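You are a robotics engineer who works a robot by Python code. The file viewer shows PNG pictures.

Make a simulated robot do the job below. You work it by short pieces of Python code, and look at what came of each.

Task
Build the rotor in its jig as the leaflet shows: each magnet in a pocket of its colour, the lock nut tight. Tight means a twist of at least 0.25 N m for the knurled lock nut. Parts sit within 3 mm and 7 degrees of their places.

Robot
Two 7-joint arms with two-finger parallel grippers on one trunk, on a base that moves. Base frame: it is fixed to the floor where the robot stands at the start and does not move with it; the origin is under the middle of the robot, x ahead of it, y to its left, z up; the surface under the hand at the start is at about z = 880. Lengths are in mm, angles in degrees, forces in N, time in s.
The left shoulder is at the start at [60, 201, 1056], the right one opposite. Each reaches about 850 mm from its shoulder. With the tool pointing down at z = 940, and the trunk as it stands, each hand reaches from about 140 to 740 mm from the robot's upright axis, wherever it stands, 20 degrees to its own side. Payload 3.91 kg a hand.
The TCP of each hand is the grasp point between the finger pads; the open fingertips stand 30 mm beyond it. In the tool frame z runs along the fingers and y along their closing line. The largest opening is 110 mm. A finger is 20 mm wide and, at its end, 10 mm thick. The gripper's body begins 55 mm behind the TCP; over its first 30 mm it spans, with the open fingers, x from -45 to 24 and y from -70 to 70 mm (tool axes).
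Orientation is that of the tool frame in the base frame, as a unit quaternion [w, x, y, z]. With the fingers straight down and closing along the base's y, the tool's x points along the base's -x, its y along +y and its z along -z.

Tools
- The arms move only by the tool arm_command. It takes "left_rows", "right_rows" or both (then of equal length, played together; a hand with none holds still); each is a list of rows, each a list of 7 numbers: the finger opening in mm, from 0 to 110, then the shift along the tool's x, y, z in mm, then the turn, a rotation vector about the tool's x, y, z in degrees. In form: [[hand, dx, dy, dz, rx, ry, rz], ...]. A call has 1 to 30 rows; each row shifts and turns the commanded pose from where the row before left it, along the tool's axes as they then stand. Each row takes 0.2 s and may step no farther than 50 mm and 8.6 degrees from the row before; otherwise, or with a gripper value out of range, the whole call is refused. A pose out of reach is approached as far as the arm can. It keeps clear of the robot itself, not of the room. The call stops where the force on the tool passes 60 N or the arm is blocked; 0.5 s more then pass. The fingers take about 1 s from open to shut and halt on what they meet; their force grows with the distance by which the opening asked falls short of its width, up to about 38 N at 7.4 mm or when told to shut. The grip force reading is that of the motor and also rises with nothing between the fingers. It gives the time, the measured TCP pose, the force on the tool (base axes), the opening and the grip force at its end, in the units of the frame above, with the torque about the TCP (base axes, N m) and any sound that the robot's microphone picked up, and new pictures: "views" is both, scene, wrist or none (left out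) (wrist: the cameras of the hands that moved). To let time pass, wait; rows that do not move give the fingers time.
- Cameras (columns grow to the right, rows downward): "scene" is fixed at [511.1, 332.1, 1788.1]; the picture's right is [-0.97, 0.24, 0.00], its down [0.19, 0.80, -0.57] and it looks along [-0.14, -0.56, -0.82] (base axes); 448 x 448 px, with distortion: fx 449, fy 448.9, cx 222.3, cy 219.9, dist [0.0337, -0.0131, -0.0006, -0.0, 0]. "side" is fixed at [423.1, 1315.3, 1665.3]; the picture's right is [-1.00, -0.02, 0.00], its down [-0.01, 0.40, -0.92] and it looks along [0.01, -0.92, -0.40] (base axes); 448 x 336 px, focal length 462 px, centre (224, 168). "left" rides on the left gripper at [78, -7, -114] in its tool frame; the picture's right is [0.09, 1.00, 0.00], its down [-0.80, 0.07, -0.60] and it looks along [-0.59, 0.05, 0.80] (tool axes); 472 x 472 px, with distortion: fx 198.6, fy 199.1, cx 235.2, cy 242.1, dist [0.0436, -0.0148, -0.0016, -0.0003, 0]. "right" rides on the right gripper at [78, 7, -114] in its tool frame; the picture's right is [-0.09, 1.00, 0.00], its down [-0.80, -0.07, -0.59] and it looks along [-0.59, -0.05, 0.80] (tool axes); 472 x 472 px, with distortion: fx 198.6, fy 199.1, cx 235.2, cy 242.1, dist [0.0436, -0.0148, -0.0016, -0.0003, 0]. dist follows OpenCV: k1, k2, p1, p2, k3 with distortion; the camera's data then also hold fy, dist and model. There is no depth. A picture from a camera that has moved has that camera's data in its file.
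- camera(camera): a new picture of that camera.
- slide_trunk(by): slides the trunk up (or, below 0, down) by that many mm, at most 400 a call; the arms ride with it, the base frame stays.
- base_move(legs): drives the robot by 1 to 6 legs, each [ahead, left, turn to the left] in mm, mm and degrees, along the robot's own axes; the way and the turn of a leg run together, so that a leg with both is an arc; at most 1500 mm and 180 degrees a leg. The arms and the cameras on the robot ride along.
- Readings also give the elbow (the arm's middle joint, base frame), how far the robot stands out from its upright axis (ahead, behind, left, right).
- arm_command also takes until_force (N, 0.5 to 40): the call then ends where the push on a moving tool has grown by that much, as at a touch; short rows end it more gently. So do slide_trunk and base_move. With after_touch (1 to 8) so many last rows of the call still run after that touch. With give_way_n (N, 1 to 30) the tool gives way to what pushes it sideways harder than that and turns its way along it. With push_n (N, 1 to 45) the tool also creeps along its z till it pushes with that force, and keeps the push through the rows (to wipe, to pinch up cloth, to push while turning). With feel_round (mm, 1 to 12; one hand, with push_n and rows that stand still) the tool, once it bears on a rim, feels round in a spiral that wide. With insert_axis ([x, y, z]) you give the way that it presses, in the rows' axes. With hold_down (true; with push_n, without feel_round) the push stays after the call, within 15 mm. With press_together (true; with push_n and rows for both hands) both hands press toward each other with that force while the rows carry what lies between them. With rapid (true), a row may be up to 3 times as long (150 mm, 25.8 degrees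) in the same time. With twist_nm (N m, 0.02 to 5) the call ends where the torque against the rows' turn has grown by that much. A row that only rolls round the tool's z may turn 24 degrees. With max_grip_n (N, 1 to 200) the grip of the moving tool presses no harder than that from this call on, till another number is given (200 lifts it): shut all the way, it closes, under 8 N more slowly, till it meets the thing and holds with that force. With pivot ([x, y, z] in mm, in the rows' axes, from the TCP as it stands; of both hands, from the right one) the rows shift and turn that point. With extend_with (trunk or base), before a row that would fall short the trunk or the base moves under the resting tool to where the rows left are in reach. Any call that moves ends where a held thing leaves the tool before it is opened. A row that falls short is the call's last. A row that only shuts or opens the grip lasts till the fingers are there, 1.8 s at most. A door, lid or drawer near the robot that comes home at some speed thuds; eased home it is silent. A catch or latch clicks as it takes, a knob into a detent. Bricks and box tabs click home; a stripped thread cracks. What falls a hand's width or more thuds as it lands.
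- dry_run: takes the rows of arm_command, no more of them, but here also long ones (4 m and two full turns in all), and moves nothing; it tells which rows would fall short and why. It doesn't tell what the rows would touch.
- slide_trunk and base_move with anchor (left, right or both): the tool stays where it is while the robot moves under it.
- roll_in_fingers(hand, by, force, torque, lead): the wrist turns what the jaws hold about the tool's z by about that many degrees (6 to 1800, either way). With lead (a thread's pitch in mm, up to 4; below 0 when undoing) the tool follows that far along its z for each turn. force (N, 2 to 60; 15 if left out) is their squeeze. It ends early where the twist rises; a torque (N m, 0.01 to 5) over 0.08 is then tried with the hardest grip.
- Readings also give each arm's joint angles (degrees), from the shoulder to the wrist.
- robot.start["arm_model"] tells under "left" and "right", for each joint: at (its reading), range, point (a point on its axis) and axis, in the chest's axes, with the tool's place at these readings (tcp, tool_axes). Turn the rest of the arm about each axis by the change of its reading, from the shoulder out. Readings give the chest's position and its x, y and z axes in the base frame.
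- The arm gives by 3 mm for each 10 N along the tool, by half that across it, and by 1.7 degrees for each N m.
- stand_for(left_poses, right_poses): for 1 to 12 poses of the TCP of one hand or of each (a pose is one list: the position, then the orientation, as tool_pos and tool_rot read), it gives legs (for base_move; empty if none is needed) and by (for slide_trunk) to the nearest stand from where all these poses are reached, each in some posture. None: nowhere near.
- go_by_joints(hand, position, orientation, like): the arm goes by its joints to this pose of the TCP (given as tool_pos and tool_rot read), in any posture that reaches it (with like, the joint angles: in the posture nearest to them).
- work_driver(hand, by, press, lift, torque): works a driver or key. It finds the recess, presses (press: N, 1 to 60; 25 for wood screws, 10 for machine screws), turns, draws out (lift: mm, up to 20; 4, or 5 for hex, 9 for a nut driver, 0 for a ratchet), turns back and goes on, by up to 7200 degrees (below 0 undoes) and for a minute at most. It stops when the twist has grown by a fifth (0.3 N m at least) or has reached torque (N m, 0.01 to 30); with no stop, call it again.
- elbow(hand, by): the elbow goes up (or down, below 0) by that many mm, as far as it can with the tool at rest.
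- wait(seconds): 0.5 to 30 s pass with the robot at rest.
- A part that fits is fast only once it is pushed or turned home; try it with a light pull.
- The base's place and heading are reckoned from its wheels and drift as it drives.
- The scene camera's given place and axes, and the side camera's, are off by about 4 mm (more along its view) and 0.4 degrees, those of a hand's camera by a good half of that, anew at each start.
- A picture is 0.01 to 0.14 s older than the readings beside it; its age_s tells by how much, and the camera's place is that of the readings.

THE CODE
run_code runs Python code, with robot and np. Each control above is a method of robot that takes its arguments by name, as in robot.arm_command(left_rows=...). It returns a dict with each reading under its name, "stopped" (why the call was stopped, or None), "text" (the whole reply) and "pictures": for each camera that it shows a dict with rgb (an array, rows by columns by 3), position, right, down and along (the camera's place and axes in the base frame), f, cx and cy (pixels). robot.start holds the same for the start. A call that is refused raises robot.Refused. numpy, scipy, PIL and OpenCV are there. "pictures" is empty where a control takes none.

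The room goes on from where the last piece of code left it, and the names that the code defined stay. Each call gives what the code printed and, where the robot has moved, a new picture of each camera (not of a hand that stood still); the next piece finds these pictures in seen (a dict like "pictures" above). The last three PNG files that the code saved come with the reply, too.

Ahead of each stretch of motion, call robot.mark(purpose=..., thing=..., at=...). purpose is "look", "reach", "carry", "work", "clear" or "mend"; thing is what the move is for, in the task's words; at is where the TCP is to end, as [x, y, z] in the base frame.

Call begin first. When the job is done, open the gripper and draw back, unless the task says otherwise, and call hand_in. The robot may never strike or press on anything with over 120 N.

Request:
begin()

```text
The code runs in /workdir/runs/start0.
t: 0.0
left_tool_pos: [377.9, -1.3, 1136.7]
left_tool_rot: [-0.001, 0.001, 1.0, 0.0]
left_wrist_force: [0.0, 0.2, 0.7]
left_wrist_torque: [-0.02, 0.01, -0.01]
left_width: 110.1
left_gripper_force: 0.0
left_joint angles: [-43.3, 23.6, -1.4, 87.1, -14.3, 83.2, 45.5]
left_elbow: [159.2, 220.4, 1380.6]
right_tool_pos: [358.6, -264.9, 1226.7]
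right_tool_rot: [0.001, 0.001, 1.0, 0.001]
right_wrist_force: [-1.0, 0.2, -0.3]
right_wrist_torque: [-0.01, -0.04, 0.01]
right_width: 110.0
right_gripper_force: 0.0
right_joint angles: [8.4, -0.9, 21.3, 84.0, -19.6, 100.7, 10.0]
right_elbow: [53.9, -319.0, 1373.4]
trunk travel left (down, up): [-500.0, 90.0]
robot x, y, heading: [1.9, -0.2, 0.1]
stands out: [430.0, 287.0, 298.0, 385.0]
chest position: [1.5, -0.3, 1056.0]
chest axes: [[1.0, 0.0, -0.0012], [0.0, 1.0, 0.0006], [0.0012, -0.0006, 1.0]]
at 0 s; pictures: scene, right, left, side
```

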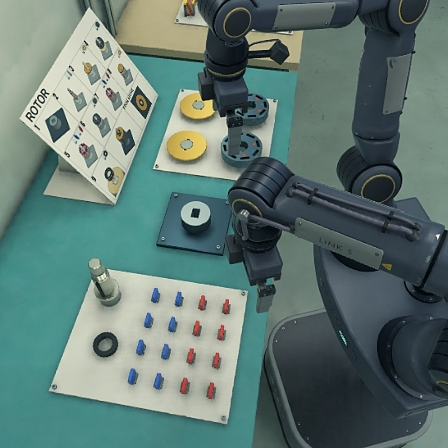

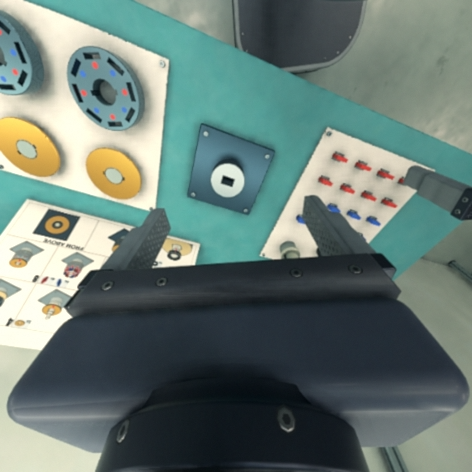

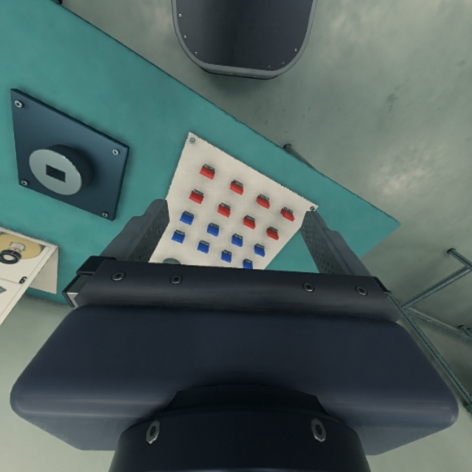

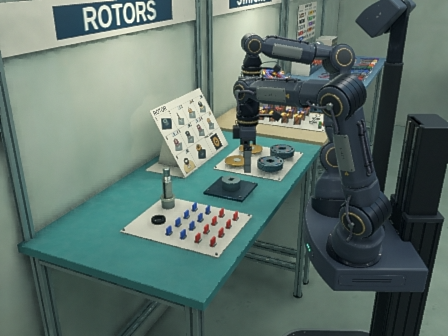

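```python
from PIL import Image
import cv2, json
print(robot.start.keys())
P=robot.start['pictures']
for k,v in P.items():
    print(k,{a:(b if a!='rgb' else b.shape) for a,b in v.items()})
def up(img,box,s,name):
    im=Image.fromarray(img).crop(box); im=im.resize((int(im.width*s),int(im.height*s)),Image.LANCZOS); im.save(name)
up(P['scene']['rgb'],(10,0,170,215),5,'a.png')
up(P['scene']['rgb'],(140,70,300,270),5,'b.png')
up(P['scene']['rgb'],(40,240,260,440),5,'c.png')
print(robot.start['arm_model'])
```

```text
dict_keys(['stopped', 'text', 't', 'left_tool_pos', 'left_tool_rot', 'left_wrist_force', 'left_wrist_torque', 'left_width', 'left_gripper_force', 'left_joint angles', 'left_elbow', 'right_tool_pos', 'right_tool_rot', 'right_wrist_force', 'right_wrist_torque', 'right_width', 'right_gripper_force', 'right_joint angles', 'right_elbow', 'trunk travel left (down, up)', 'robot x, y, heading', 'stands out', 'chest position', 'chest axes', 'pictures', 'arm_model'])
scene {'position': array([ 511.1,  332.1, 1788.1]), 'right': array([-0.9718,  0.2359,  0.    ]), 'down': array([ 0.1934,  0.7965, -0.5729]), 'along': array([-0.1352, -0.5568, -0.8196]), 'f': 449.0, 'cx': 222.3, 'cy': 219.9, 'fy': 448.9, 'dist': array([ 0.0337, -0.0131, -0.0006, -0.    ,  0.    ]), 'model': 'radial', 'age_s': 0.102, 'rgb': (448, 448, 3)}
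right {'position': array([ 281.2, -256.9, 1340.6]), 'right': array([ 9.00e-02,  9.96e-01, -4.00e-04]), 'down': array([ 0.8004, -0.0721,  0.5951]), 'along': array([ 0.5927, -0.0539, -0.8037]), 'f': 198.6, 'cx': 235.2, 'cy': 242.1, 'fy': 199.1, 'dist': array([ 0.0436, -0.0148, -0.0016, -0.0003,  0.    ]), 'model': 'radial', 'age_s': 0.053, 'rgb': (472, 472, 3)}
left {'position': array([ 299.5,   -8.4, 1251.5]), 'right': array([-0.0886,  0.9961,  0.0013]), 'down': array([0.8011, 0.0704, 0.5943]), 'along': array([ 0.5919,  0.0537, -0.8042]), 'f': 198.6, 'cx': 235.2, 'cy': 242.1, 'fy': 199.1, 'dist': array([ 0.0436, -0.0148, -0.0016, -0.0003,  0.    ]), 'model': 'radial', 'age_s': 0.022, 'rgb': (472, 472, 3)}
side {'position': array([ 423.1, 1315.3, 1665.3]), 'right': array([-0.9999, -0.0161,  0.    ]), 'down': array([-0.0064,  0.3985, -0.9172]), 'along': array([ 0.0147, -0.917 , -0.3985]), 'f': 461.6, 'cx': 224.0, 'cy': 168.0, 'age_s': 0.054, 'rgb': (336, 448, 3)}
{'left': {'at': [-43.34, 23.63, -1.38, 87.07, -14.32, 83.22, 45.46], 'range': [[-129.0, 129.0], [-84.0, 118.0], [-147.0, 147.0], [2.0, 152.0], [-164.0, 164.0], [-115.0, 115.0], [-172.0, 172.0]], 'point': [[58.9, 146.8, -151.0], [58.7, 202.1, 0.2], [88.1, 207.8, 97.0], [156.8, 221.1, 323.1], [226.4, 150.4, 311.4], [374.2, 0.2, 286.7], [374.3, 0.2, 216.7]], 'axis': [[-0.0012, 0.3435, 0.9392], [0.6867, 0.683, -0.2489], [-0.2904, -0.0562, -0.9553], [0.6705, 0.7003, -0.245], [-0.6967, 0.7078, 0.1165], [0.7128, 0.7014, 0.0007], [-0.0015, 0.0006, 1.0]], 'slides': [False, False, False, False, False, False, False], 'tcp': [374.5, 0.1, 81.7], 'tool_axes': [[-1.0, 0.0, -0.0015], [0.0, 1.0, -0.0006], [0.0015, -0.0006, -1.0]]}, 'right': {'at': [8.37, -0.85, 21.29, 83.95, -19.64, 100.74, 9.97], 'range': [[-129.0, 129.0], [-84.0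, 118.0], [-147.0, 147.0], [2.0, 152.0], [-164.0, 164.0], [-115.0, 115.0], [-172.0, 172.0]], 'point': [[58.9, -145.7, -150.8], [58.7, -200.7, 0.4], [57.1, -235.3, 95.8], [53.3, -315.8, 318.2], [149.9, -298.9, 337.1], [355.1, -263.2, 377.3], [355.4, -263.3, 307.3]], 'axis': [[0.0012, 0.3423, -0.9396], [0.1451, 0.9296, 0.3389], [-0.0159, -0.3402, 0.9402], [-0.224, 0.9176, 0.3283], [0.9674, 0.1684, 0.1893], [-0.1712, 0.9852, -0.0018], [0.0034, -0.0013, -1.0]], 'slides': [False, False, False, False, False, False, False], 'tcp': [355.8, -263.5, 172.3], 'tool_axes': [[-1.0, 0.0019, -0.0034], [0.0019, 1.0, -0.0013], [0.0034, -0.0013, -1.0]]}}
at 0 s; pictures: a.png, b.png, c.png
```

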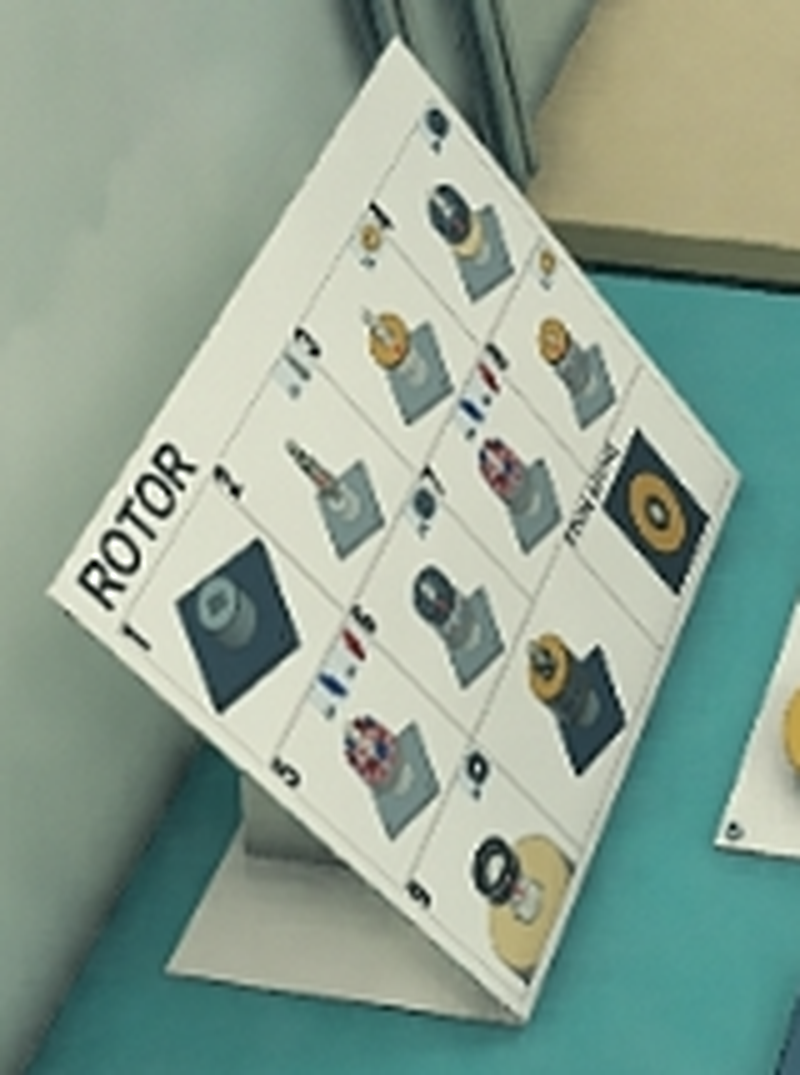

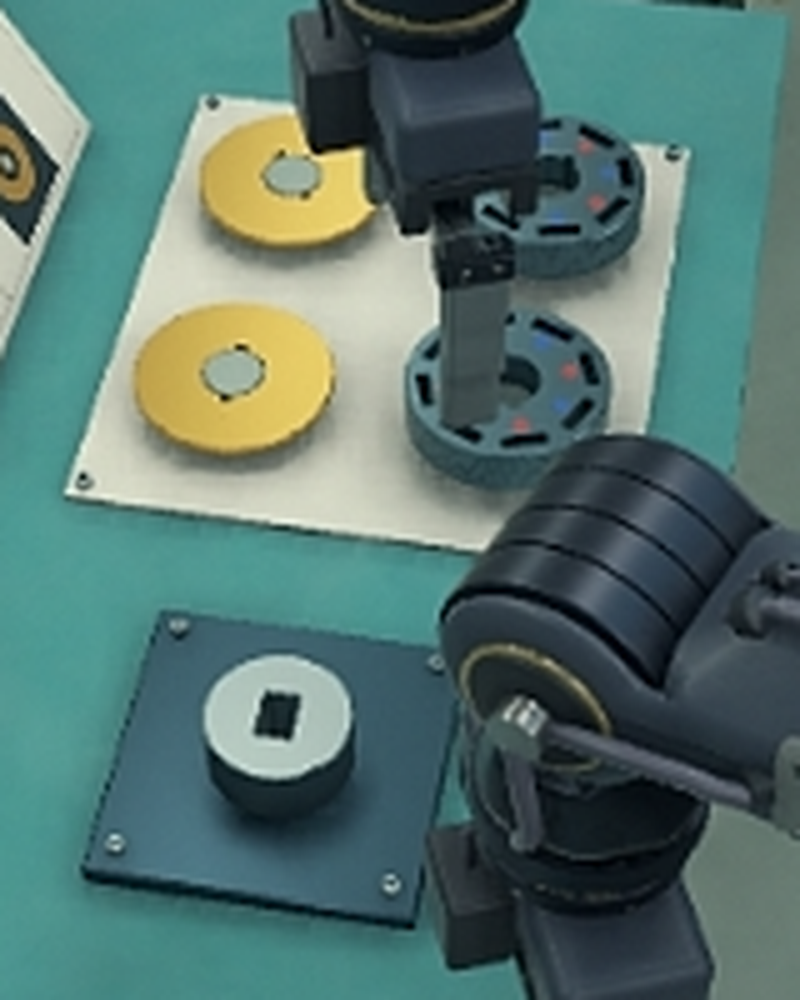

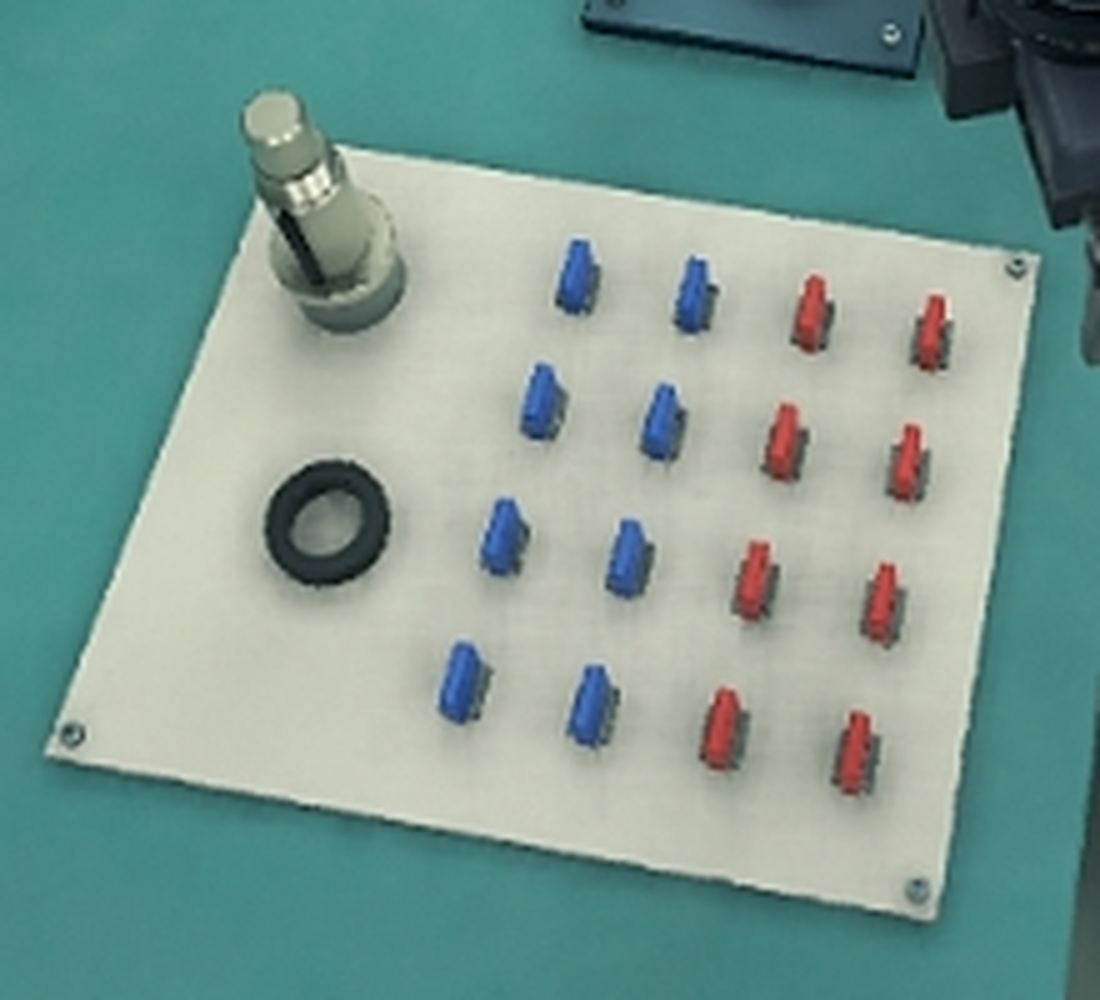

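```python
from scipy.spatial.transform import Rotation as Rot
from scipy.optimize import least_squares
def Kd(c):
    K=np.array([[c['f'],0,c['cx']],[0,c.get('fy',c['f']),c['cy']],[0,0,1.]]); d=np.array(c.get('dist',np.zeros(5)),float); return K,d
def Rc(c):
    M=np.array([c['right'],c['down'],c['along']],float); u,s,vt=np.linalg.svd(M); return u@vt
def proj(c,X):
    X=np.atleast_2d(np.array(X,float)); K,d=Kd(c); Y=(X-c['position'])@Rc(c).T
    x=Y[:,0]/Y[:,2]; y=Y[:,1]/Y[:,2]; r2=x*x+y*y; k=1+d[0]*r2+d[1]*r2**2+d[4]*r2**3
    xd=x*k+2*d[2]*x*y+d[3]*(r2+2*x*x); yd=y*k+d[2]*(r2+2*y*y)+2*d[3]*x*y
    return np.c_[K[0,0]*xd+K[0,2],K[1,1]*yd+K[1,2]]
def ray(c,uv):
    K,d=Kd(c); p=cv2.undistortPointsIter(np.array(uv,float).reshape(-1,1,2),K,d,None,None,(3,50,1e-9)).reshape(-1,2)
    v=np.c_[p,np.ones(len(p))]@Rc(c); return v/np.linalg.norm(v,axis=1)[:,None]
def onz(c,uv,z):
    v=ray(c,uv); t=(z-c['position'][2])/v[:,2]; return c['position']+v*t[:,None]
def tri(*obs):
    A=np.zeros((3,3));b=np.zeros(3)
    for c,uv in obs:
        v=ray(c,uv)[0]; M=np.eye(3)-np.outer(v,v); A+=M; b+=M@c['position']
    X=np.linalg.solve(A,b); return X,[np.round(proj(c,X)[0]-uv,1) for c,uv in obs]
def planeview(c,O,ex,ey,w,h,s,name=None):
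    # O top-left; ex right, ey down; w,h mm; s px/mm
    u,v=np.meshgrid((np.arange(int(w*s))+.5)/s,(np.arange(int(h*s))+.5)/s)
    X=np.array(O)+u.reshape(-1,1)*np.array(ex)+v.reshape(-1,1)*np.array(ey)
    p=proj(c,X).astype(np.float32)
    im=cv2.remap(c['rgb'],p[:,0].reshape(u.shape),p[:,1].reshape(u.shape),cv2.INTER_CUBIC)
    if name: Image.fromarray(im).save(name)
    return im
up(P['right']['rgb'],(0,170,220,360),5,'a.png')
up(P['right']['rgb'],(0,0,300,230),4,'b.png')
up(P['side']['rgb'],(110,80,310,260),5.5,'c.png')
```

```text
at 0 s; pictures: a.png, b.png, c.png
```

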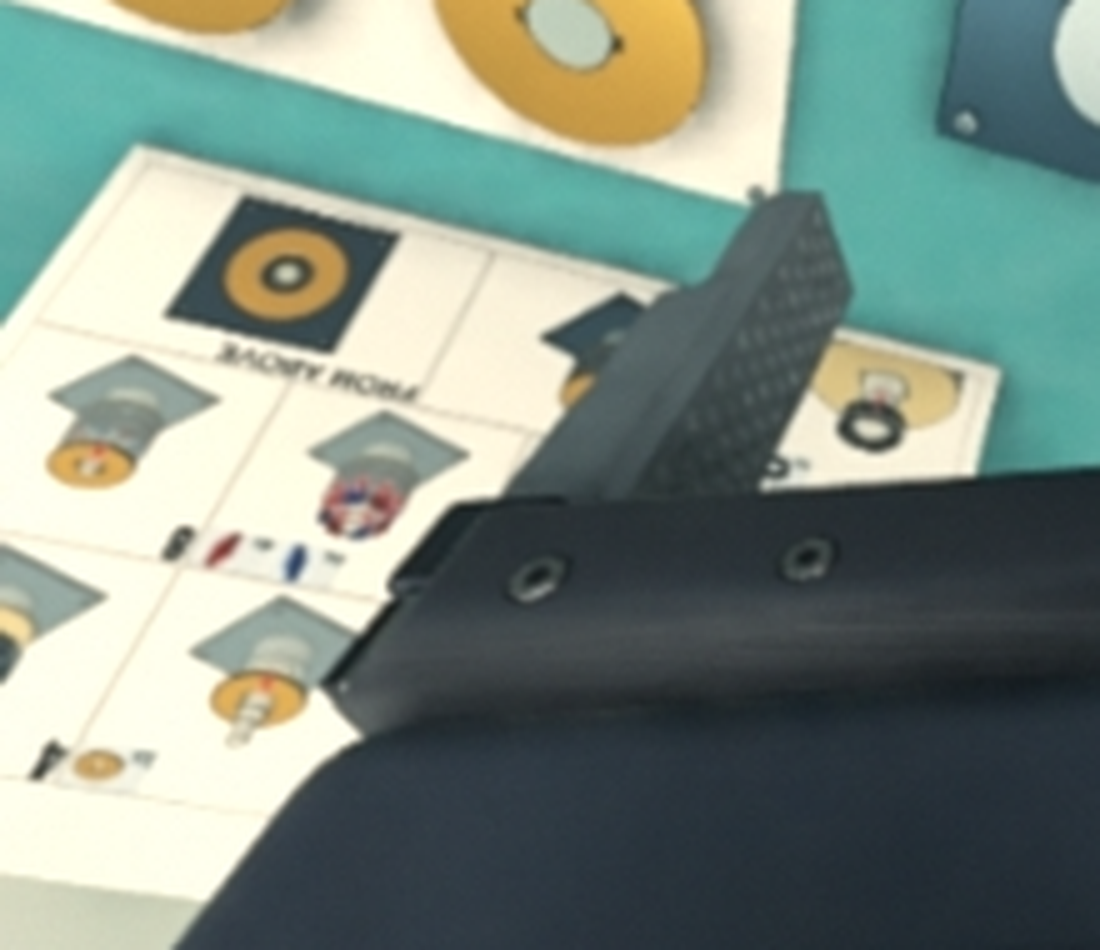

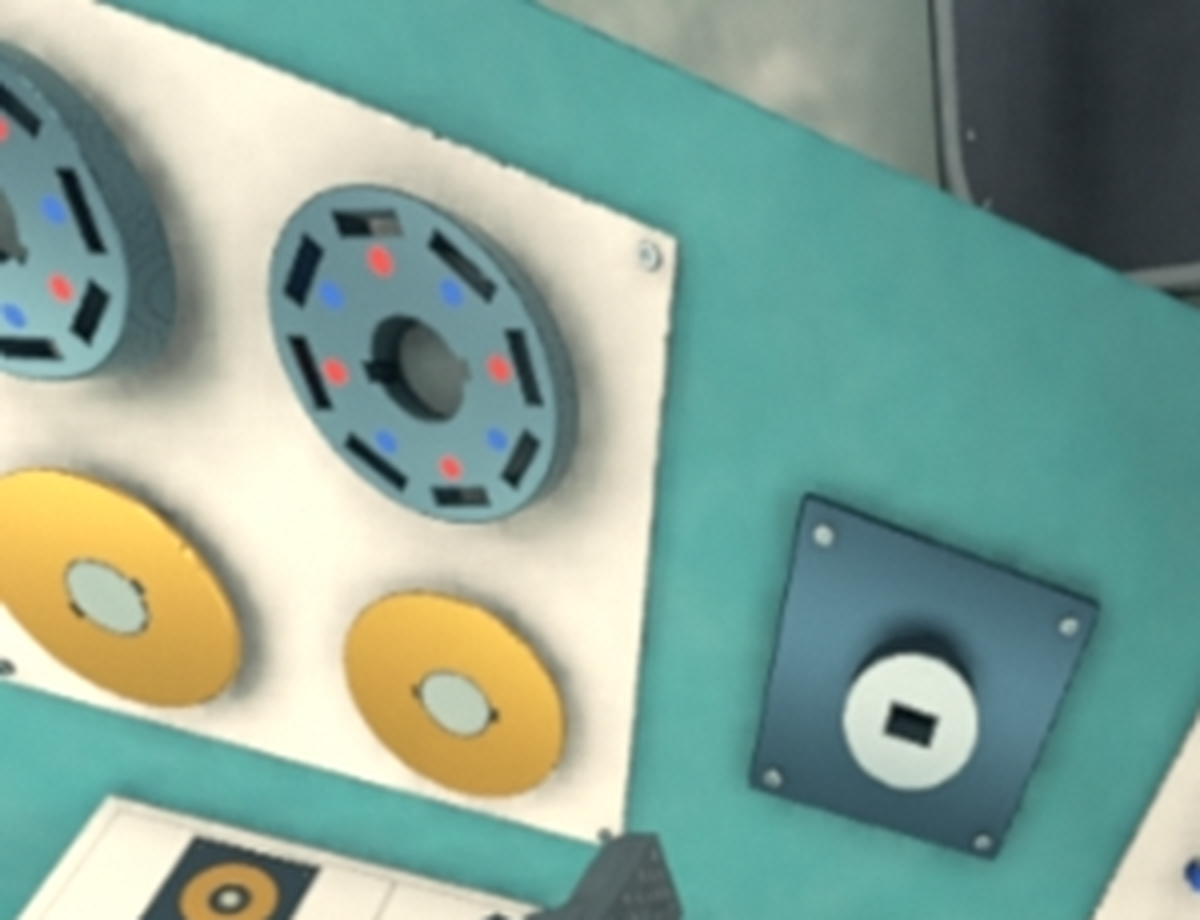

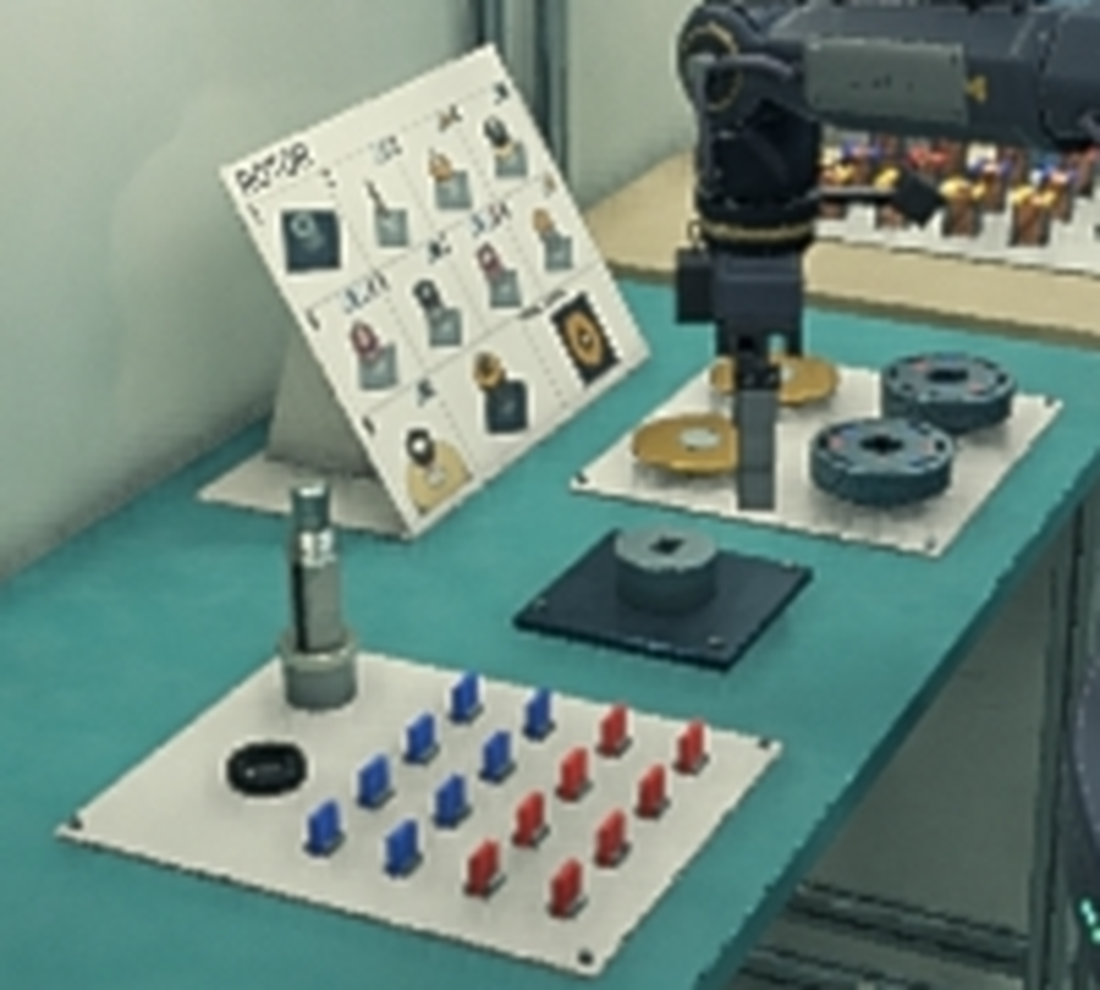

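```python
def px(x,y,x0,y0,s): return np.array([x0+x/s-.5,y0+y/s-.5])
S,R_,L_,D=P['scene'],P['right'],P['left'],P['side']
sb=lambda x,y:px(x,y,140,70,5); sc=lambda x,y:px(x,y,40,240,5); sa=lambda x,y:px(x,y,10,0,5)
rb=lambda x,y:px(x,y,0,0,4); ra=lambda x,y:px(x,y,0,170,5); dc=lambda x,y:px(x,y,110,80,5.5)
for n,o in dict(
 j1=[(S,sb(178,626)),(R_,rb(772,778))],
 j2=[(S,sb(436,662)),(R_,rb(823,536))],
 j3=[(S,sb(115,843)),(R_,rb(983,843))],
 j4=[(S,sb(391,885)),(R_,rb(1069,627))],
 jtop=[(S,sb(279,716)),(R_,rb(911,722)),(D,dc(665,545))],
 plate1=[(S,sb(234,373)),(R_,rb(457,704))],
 plate2=[(S,sb(292,175)),(R_,rb(107,597))],
 core1=[(S,sb(507,381)),(R_,rb(417,368)),(D,dc(881,442))],
 scr=[(S,sb(84,481)),(R_,rb(606,835))],
 shafttop=[(S,sc(274,118)),(D,dc(310,488))],
 nut=[(S,sc(328,518)),(D,dc(267,762))],
 lf_tl=[(S,sa(47,592)),(D,dc(221,168))],
 lf_tr=[(S,sa(397,35)),(D,dc(491,42))],
 lf_bl=[(S,sa(528,1022)),(D,dc(412,537)),(R_,ra(1001,371))],
 lf_br=[(S,sa(742,478)),(D,dc(651,353)),(R_,ra(138,145))],
 ).items():
    X,e=tri(*o); print(n,X.round(1),e); globals()[n]=X
q=np.array([sa(47,592),sa(397,35),sa(742,478),sa(528,1022)],np.float32)
H=cv2.getPerspectiveTransform(np.array([[0,0],[1200,0],[1200,950],[0,950]],np.float32),q)
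Image.fromarray(cv2.warpPerspective(S['rgb'],H,(1200,950),flags=cv2.INTER_LANCZOS4|cv2.WARP_INVERSE_MAP)).save('a.png')
ex=(lf_tr-lf_tl);w=np.linalg.norm(ex);ex/=w;ey=lf_bl-lf_tl;h=np.linalg.norm(ey);ey/=h;print(w,h,ex,ey)
planeview(R_,lf_tl,ex,ey,w,h,4,'b.png');
```

```text
j1 [ 460.6 -374.5  898. ] [array([0.4, 0.3]), array([-0.3,  0.5])]
j2 [ 340.4 -321.3  899.7] [array([0.3, 0.1]), array([-0.1,  0.4])]
j3 [ 512.6 -253.5  899.2] [array([0.3, 0.2]), array([-0.2,  0.3])]
j4 [ 392.3 -201.2  898.7] [array([0.1, 0. ]), array([-0.1,  0.2])]
jtop [ 425.  -287.7  925.2] [array([0.6, 0.5]), array([-0.4,  0.3]), array([-0.2, -0.1])]
plate1 [ 401.3 -529.   909.8] [array([0.3, 0.3]), array([-0.3,  0.4])]
plate2 [ 338.2 -675.6  909.5] [array([0.4, 0.6]), array([-0.9,  0.6])]
core1 [ 263.3 -471.6  927.4] [array([0.8, 0.4]), array([-0.9, -0.5]), array([-0.6, -0. ])]
scr [ 491.3 -487.1  891.6] [array([0.4, 0.5]), array([-0.4,  0.5])]
shafttop [ 648.4 -142.7 1029.5] [array([ 0.6, -0.1]), array([-0.3, -0. ])]
nut [666.6 -34.5 894.1] [array([ 0.2, -0.1]), array([-0.1, -0. ])]
lf_tl [ 748.2 -449.  1147.4] [array([ 1.2, -0.1]), array([-0.6, -0.1])]
lf_tr [ 578.9 -837.  1146. ] [array([ 0.8, -0.2]), array([-0.4,  0. ])]
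lf_bl [ 612.4 -390.1  884.7] [array([0.1, 0.8]), array([-0.2, -0.5]), array([-0.3, -0.4])]
lf_br [ 441.6 -769.8  888.1] [array([0.7, 0.5]), array([-0.7, -0.2]), array([-0.9, -0.6])]
423.2448510419982 301.4885183327401 [-0.39985688 -0.9165718  -0.00325809] [-0.45028731  0.19530886 -0.87126103]
at 0 s; pictures: a.png, b.png
```

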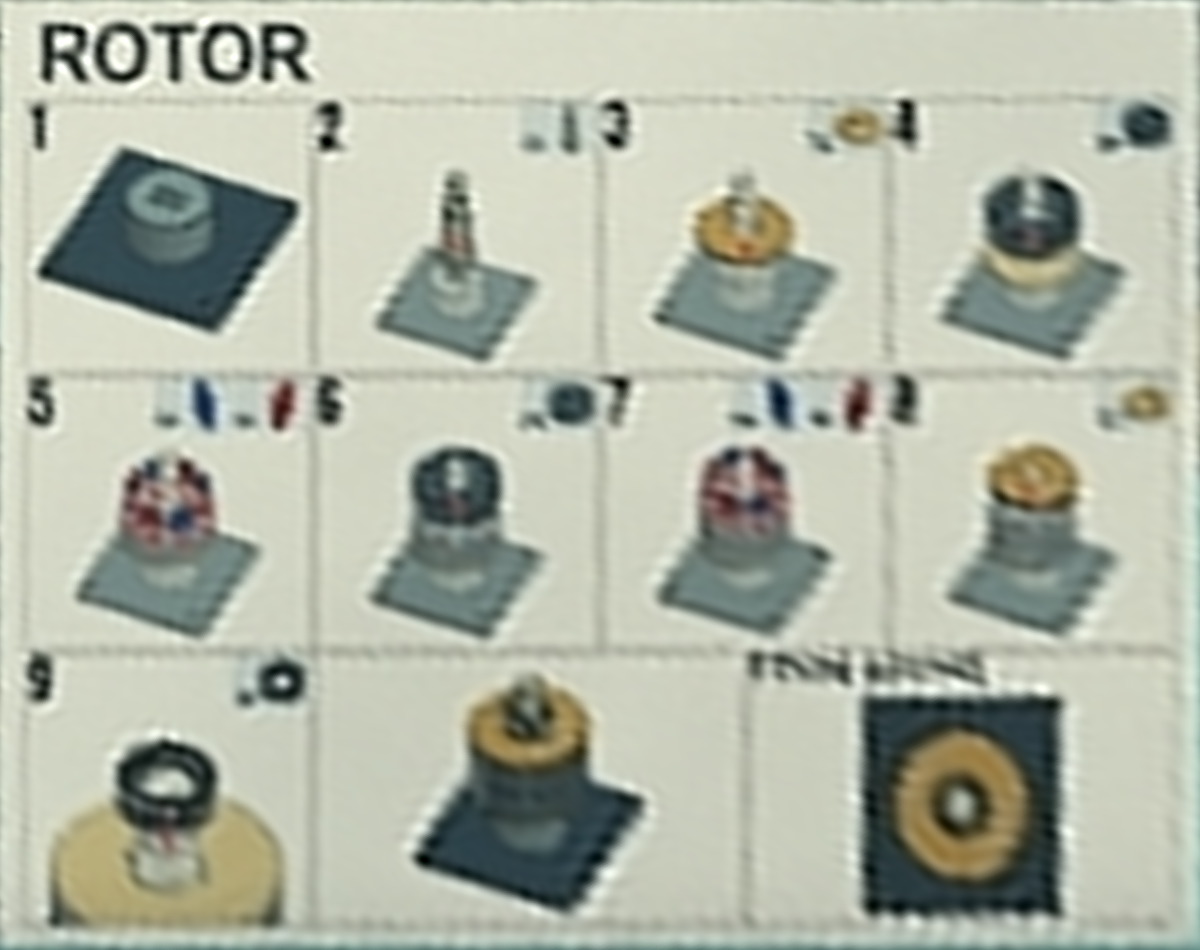

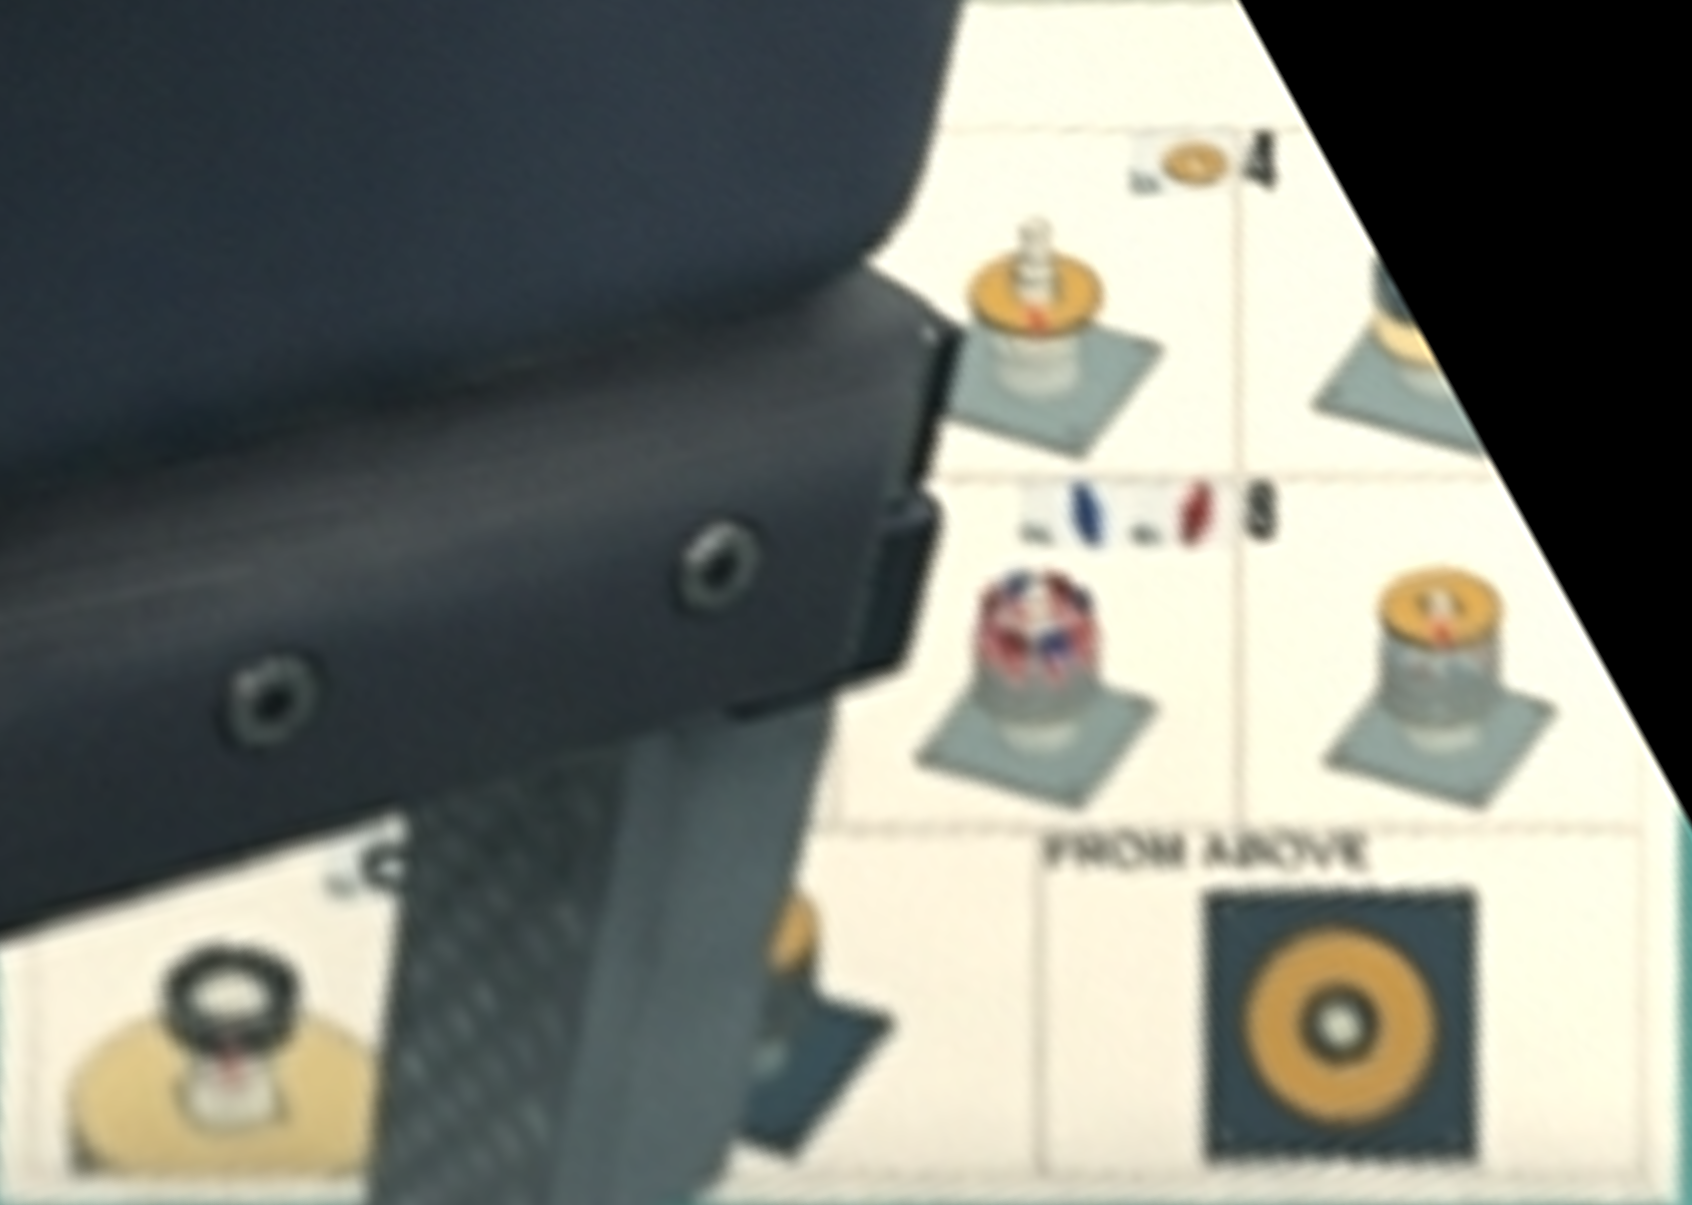

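```python
th=np.radians(-23.7); U=np.array([np.cos(th),np.sin(th),0]); V=np.array([-np.sin(th),np.cos(th),0]); Z=np.array([0,0,1.])
def top(c,ctr,z,half,s,name=None,grid=10):
    # picture up=U, left=V
    O=np.array([ctr[0],ctr[1],z])+half*U+half*V
    im=planeview(c,O,-V,-U,2*half,2*half,s).copy()
    if grid:
        n=int(half//grid)
        for i in range(-n,n+1):
            for j in range(-n,n+1):
                cv2.circle(im,(int((half+i*grid)*s),int((half+j*grid)*s)),2 if (i or j) else 3,(255,0,255) if (i%5 or j%5) else (0,255,0),-1)
    if name: Image.fromarray(im).save(name)
    return im
def save(name,ims,cols=None):
    cols=cols or len(ims); h=max(i.shape[0] for i in ims); w=max(i.shape[1] for i in ims)
    rows=(len(ims)+cols-1)//cols; out=np.zeros((rows*h,cols*w,3),np.uint8)
    for k,i in enumerate(ims): out[k//cols*h:k//cols*h+i.shape[0],k%cols*w:k%cols*w+i.shape[1]]=i
    Image.fromarray(out).save(name)
save('a.png',[top(R_,core1,927,65,5),top(R_,plate1,910,65,5),top(R_,plate2,910,65,5),top(R_,jtop,925,65,5)],2)
save('b.png',[top(S,core1,927,65,5),top(S,plate1,910,65,5),top(S,plate2,910,65,5),top(S,jtop,925,65,5)],2)
up(L_['rgb'],(0,70,340,290),4,'c.png')
```

```text
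at 0 s; pictures: a.png, b.png, c.png
```

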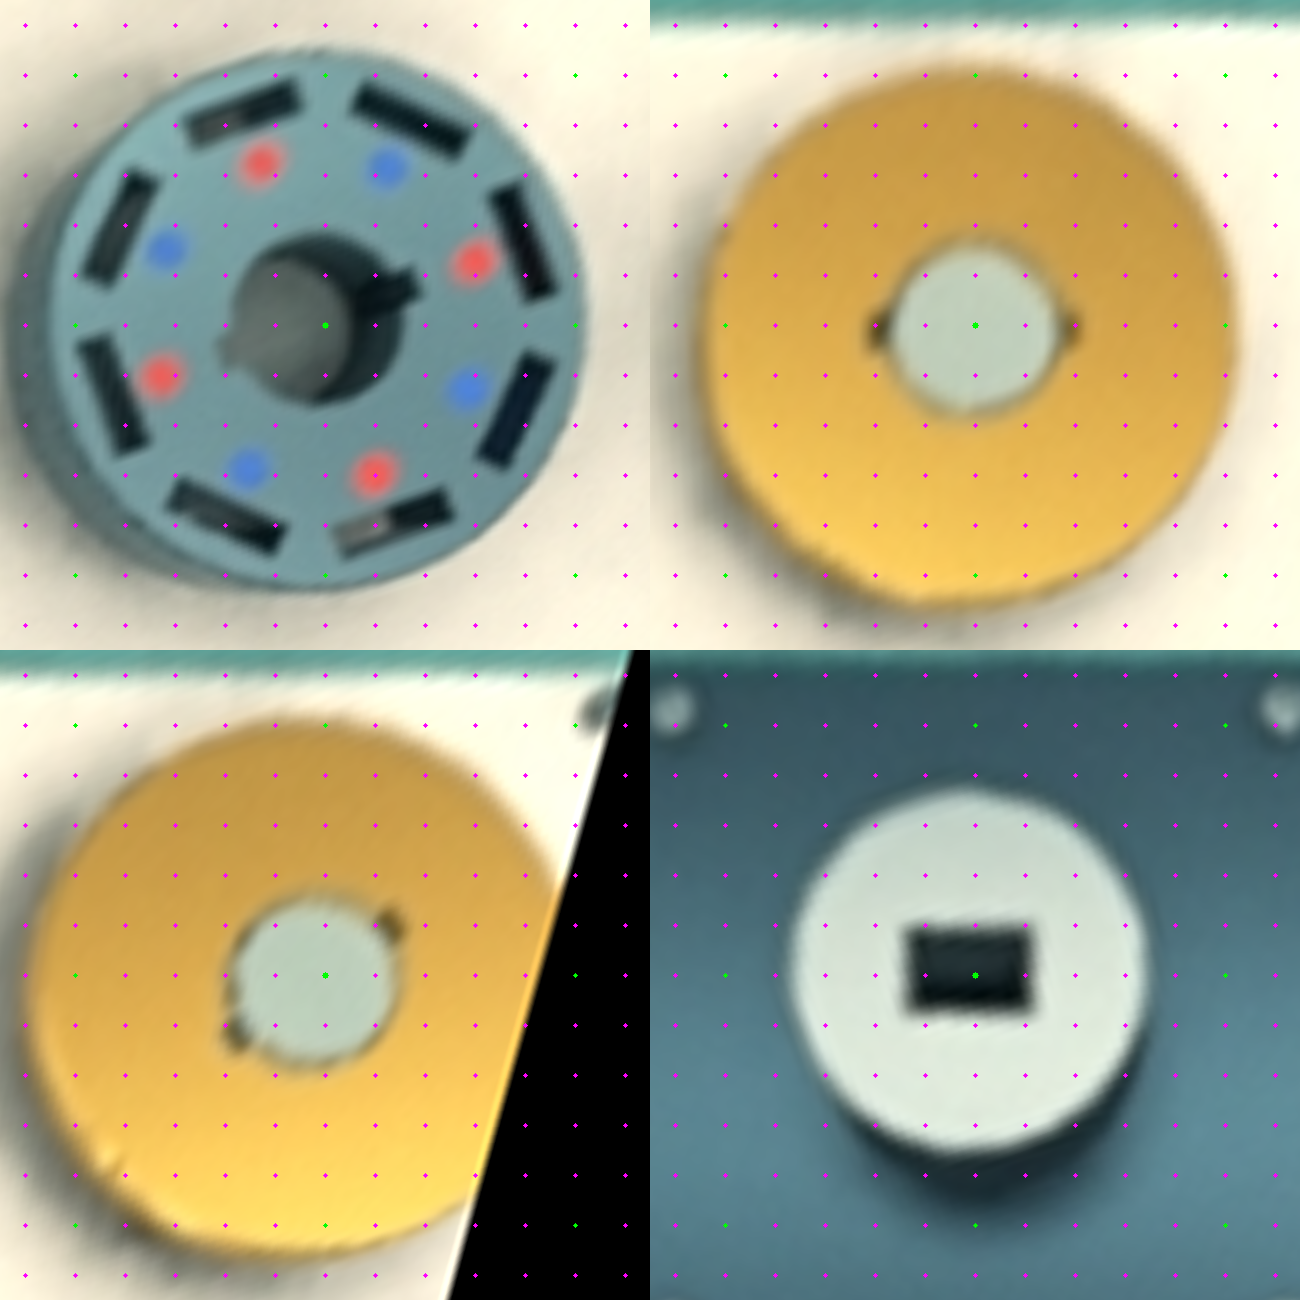

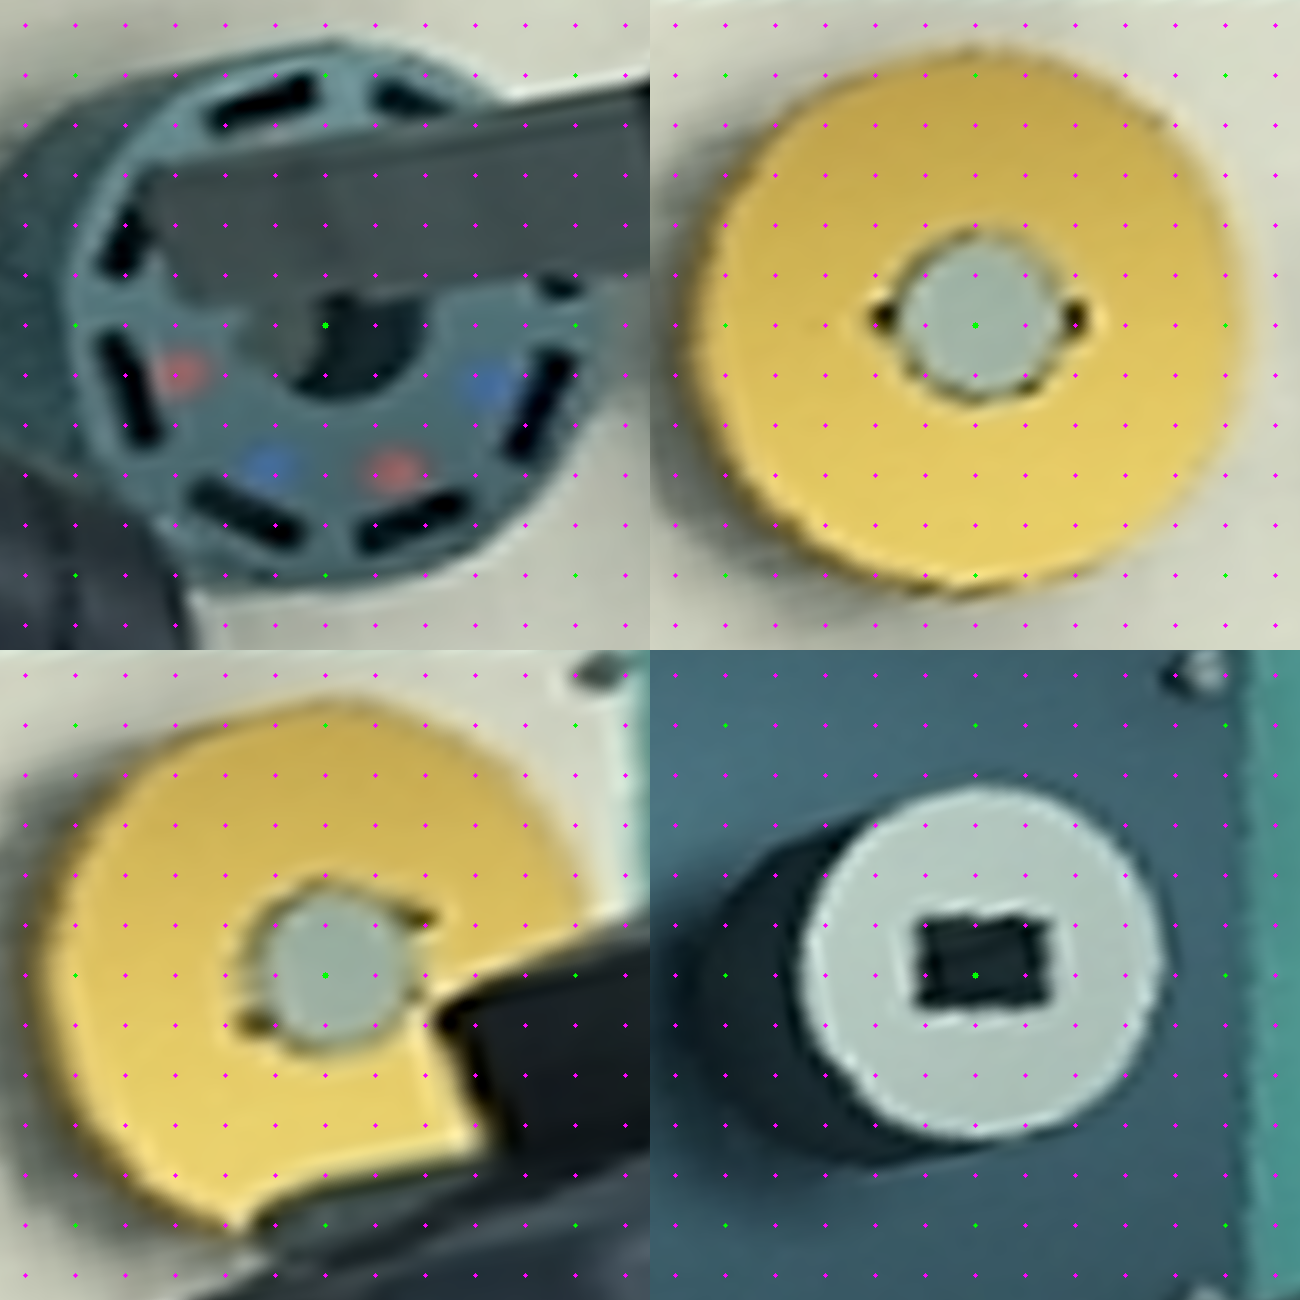

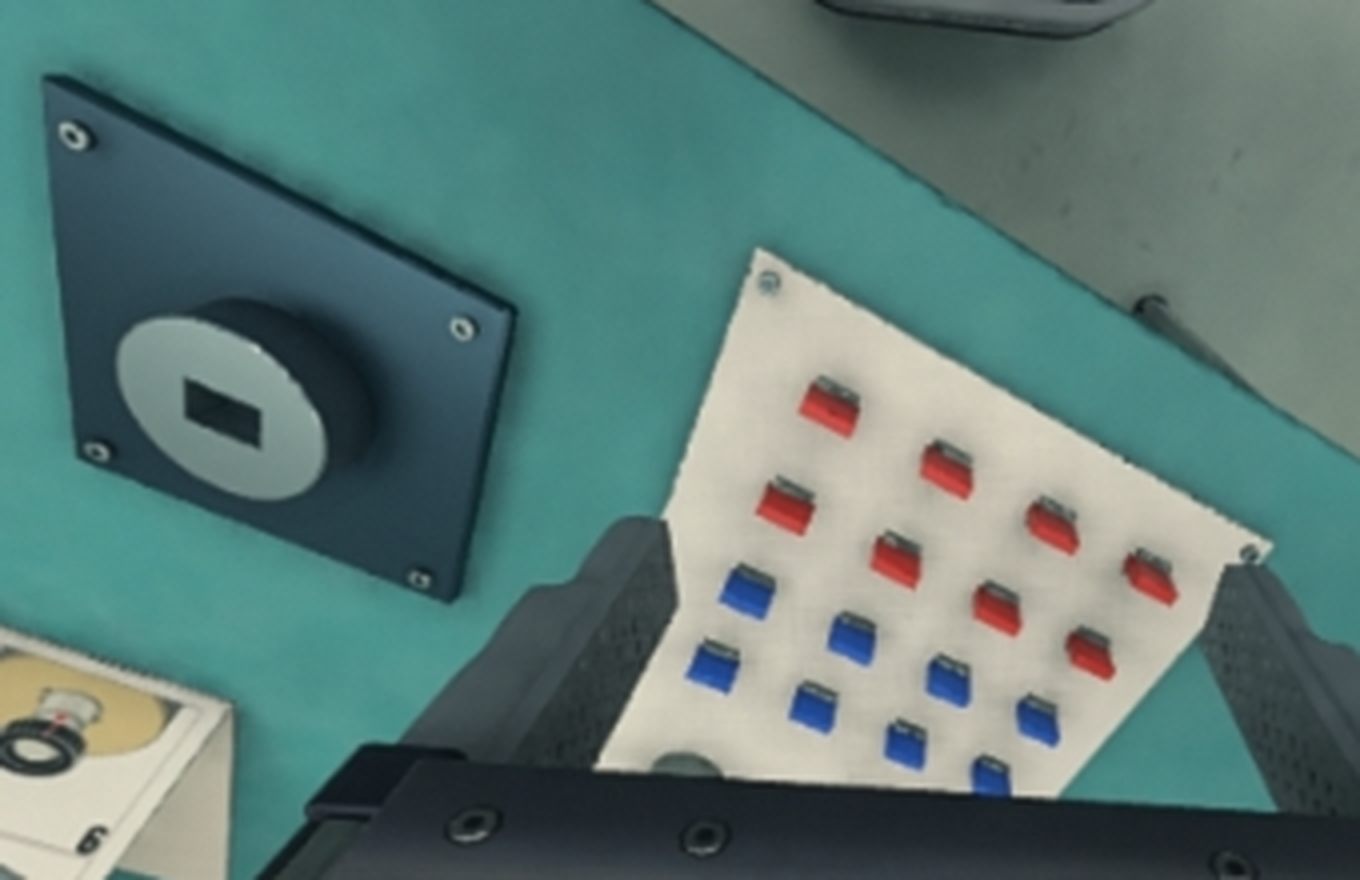

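```python
def cam(name,n=4):
    rs=[robot.camera(camera=name) for _ in range(n)]
    cs=[r['pictures'][name] for r in rs]
    c=dict(cs[-1]); c['rgb']=np.mean([x['rgb'].astype(float) for x in cs],0).round().astype(np.uint8)
    c['_r']=rs[-1]; c['_all']=cs
    return c
S=cam('scene',8);D=cam('side',8);L0=cam('left',6);R0=cam('right',6)
print(L0['_r']['text']); print(L0['_r'].keys())
for c in L0['_all']: print(c['position'],c['along'],c['rgb'].mean())
print(np.std([x['rgb'].astype(float) for x in L0['_all']],0).mean())
def crop(c,X,half,s):
    p=proj(c,X)[0]; M=np.array([[1/s,0,p[0]-half+.5/s],[0,1/s,p[1]-half+.5/s]])
    return cv2.warpAffine(c['rgb'],M,(int(2*half*s),int(2*half*s)),flags=cv2.INTER_CUBIC|cv2.WARP_INVERSE_MAP)
save('a.png',[crop(S,[648,-143,960],32,10),crop(D,[648,-143,960],26,12.3),crop(R0,[648,-143,930],22,14.5),crop(D,[330,-500,915],45,7.1)],2)
```

```text
taken
dict_keys(['stopped', 'text', 'taken', 'pictures'])
[ 299.5   -8.4 1251.5] [ 0.5919  0.0537 -0.8042] 87.07332663027866
[ 299.5   -8.4 1251.5] [ 0.5919  0.0537 -0.8042] 89.56584554246864
[ 299.5   -8.4 1251.5] [ 0.5919  0.0537 -0.8042] 84.9198745571196
[ 299.5   -8.4 1251.5] [ 0.5919  0.0537 -0.8042] 97.5429489251173
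[ 299.5   -8.4 1251.5] [ 0.5919  0.0537 -0.8042] 95.22864299051997
[ 299.5   -8.4 1251.5] [ 0.5919  0.0537 -0.8042] 93.83639758690032
4.573503450792173
at 0 s; pictures: a.png
```

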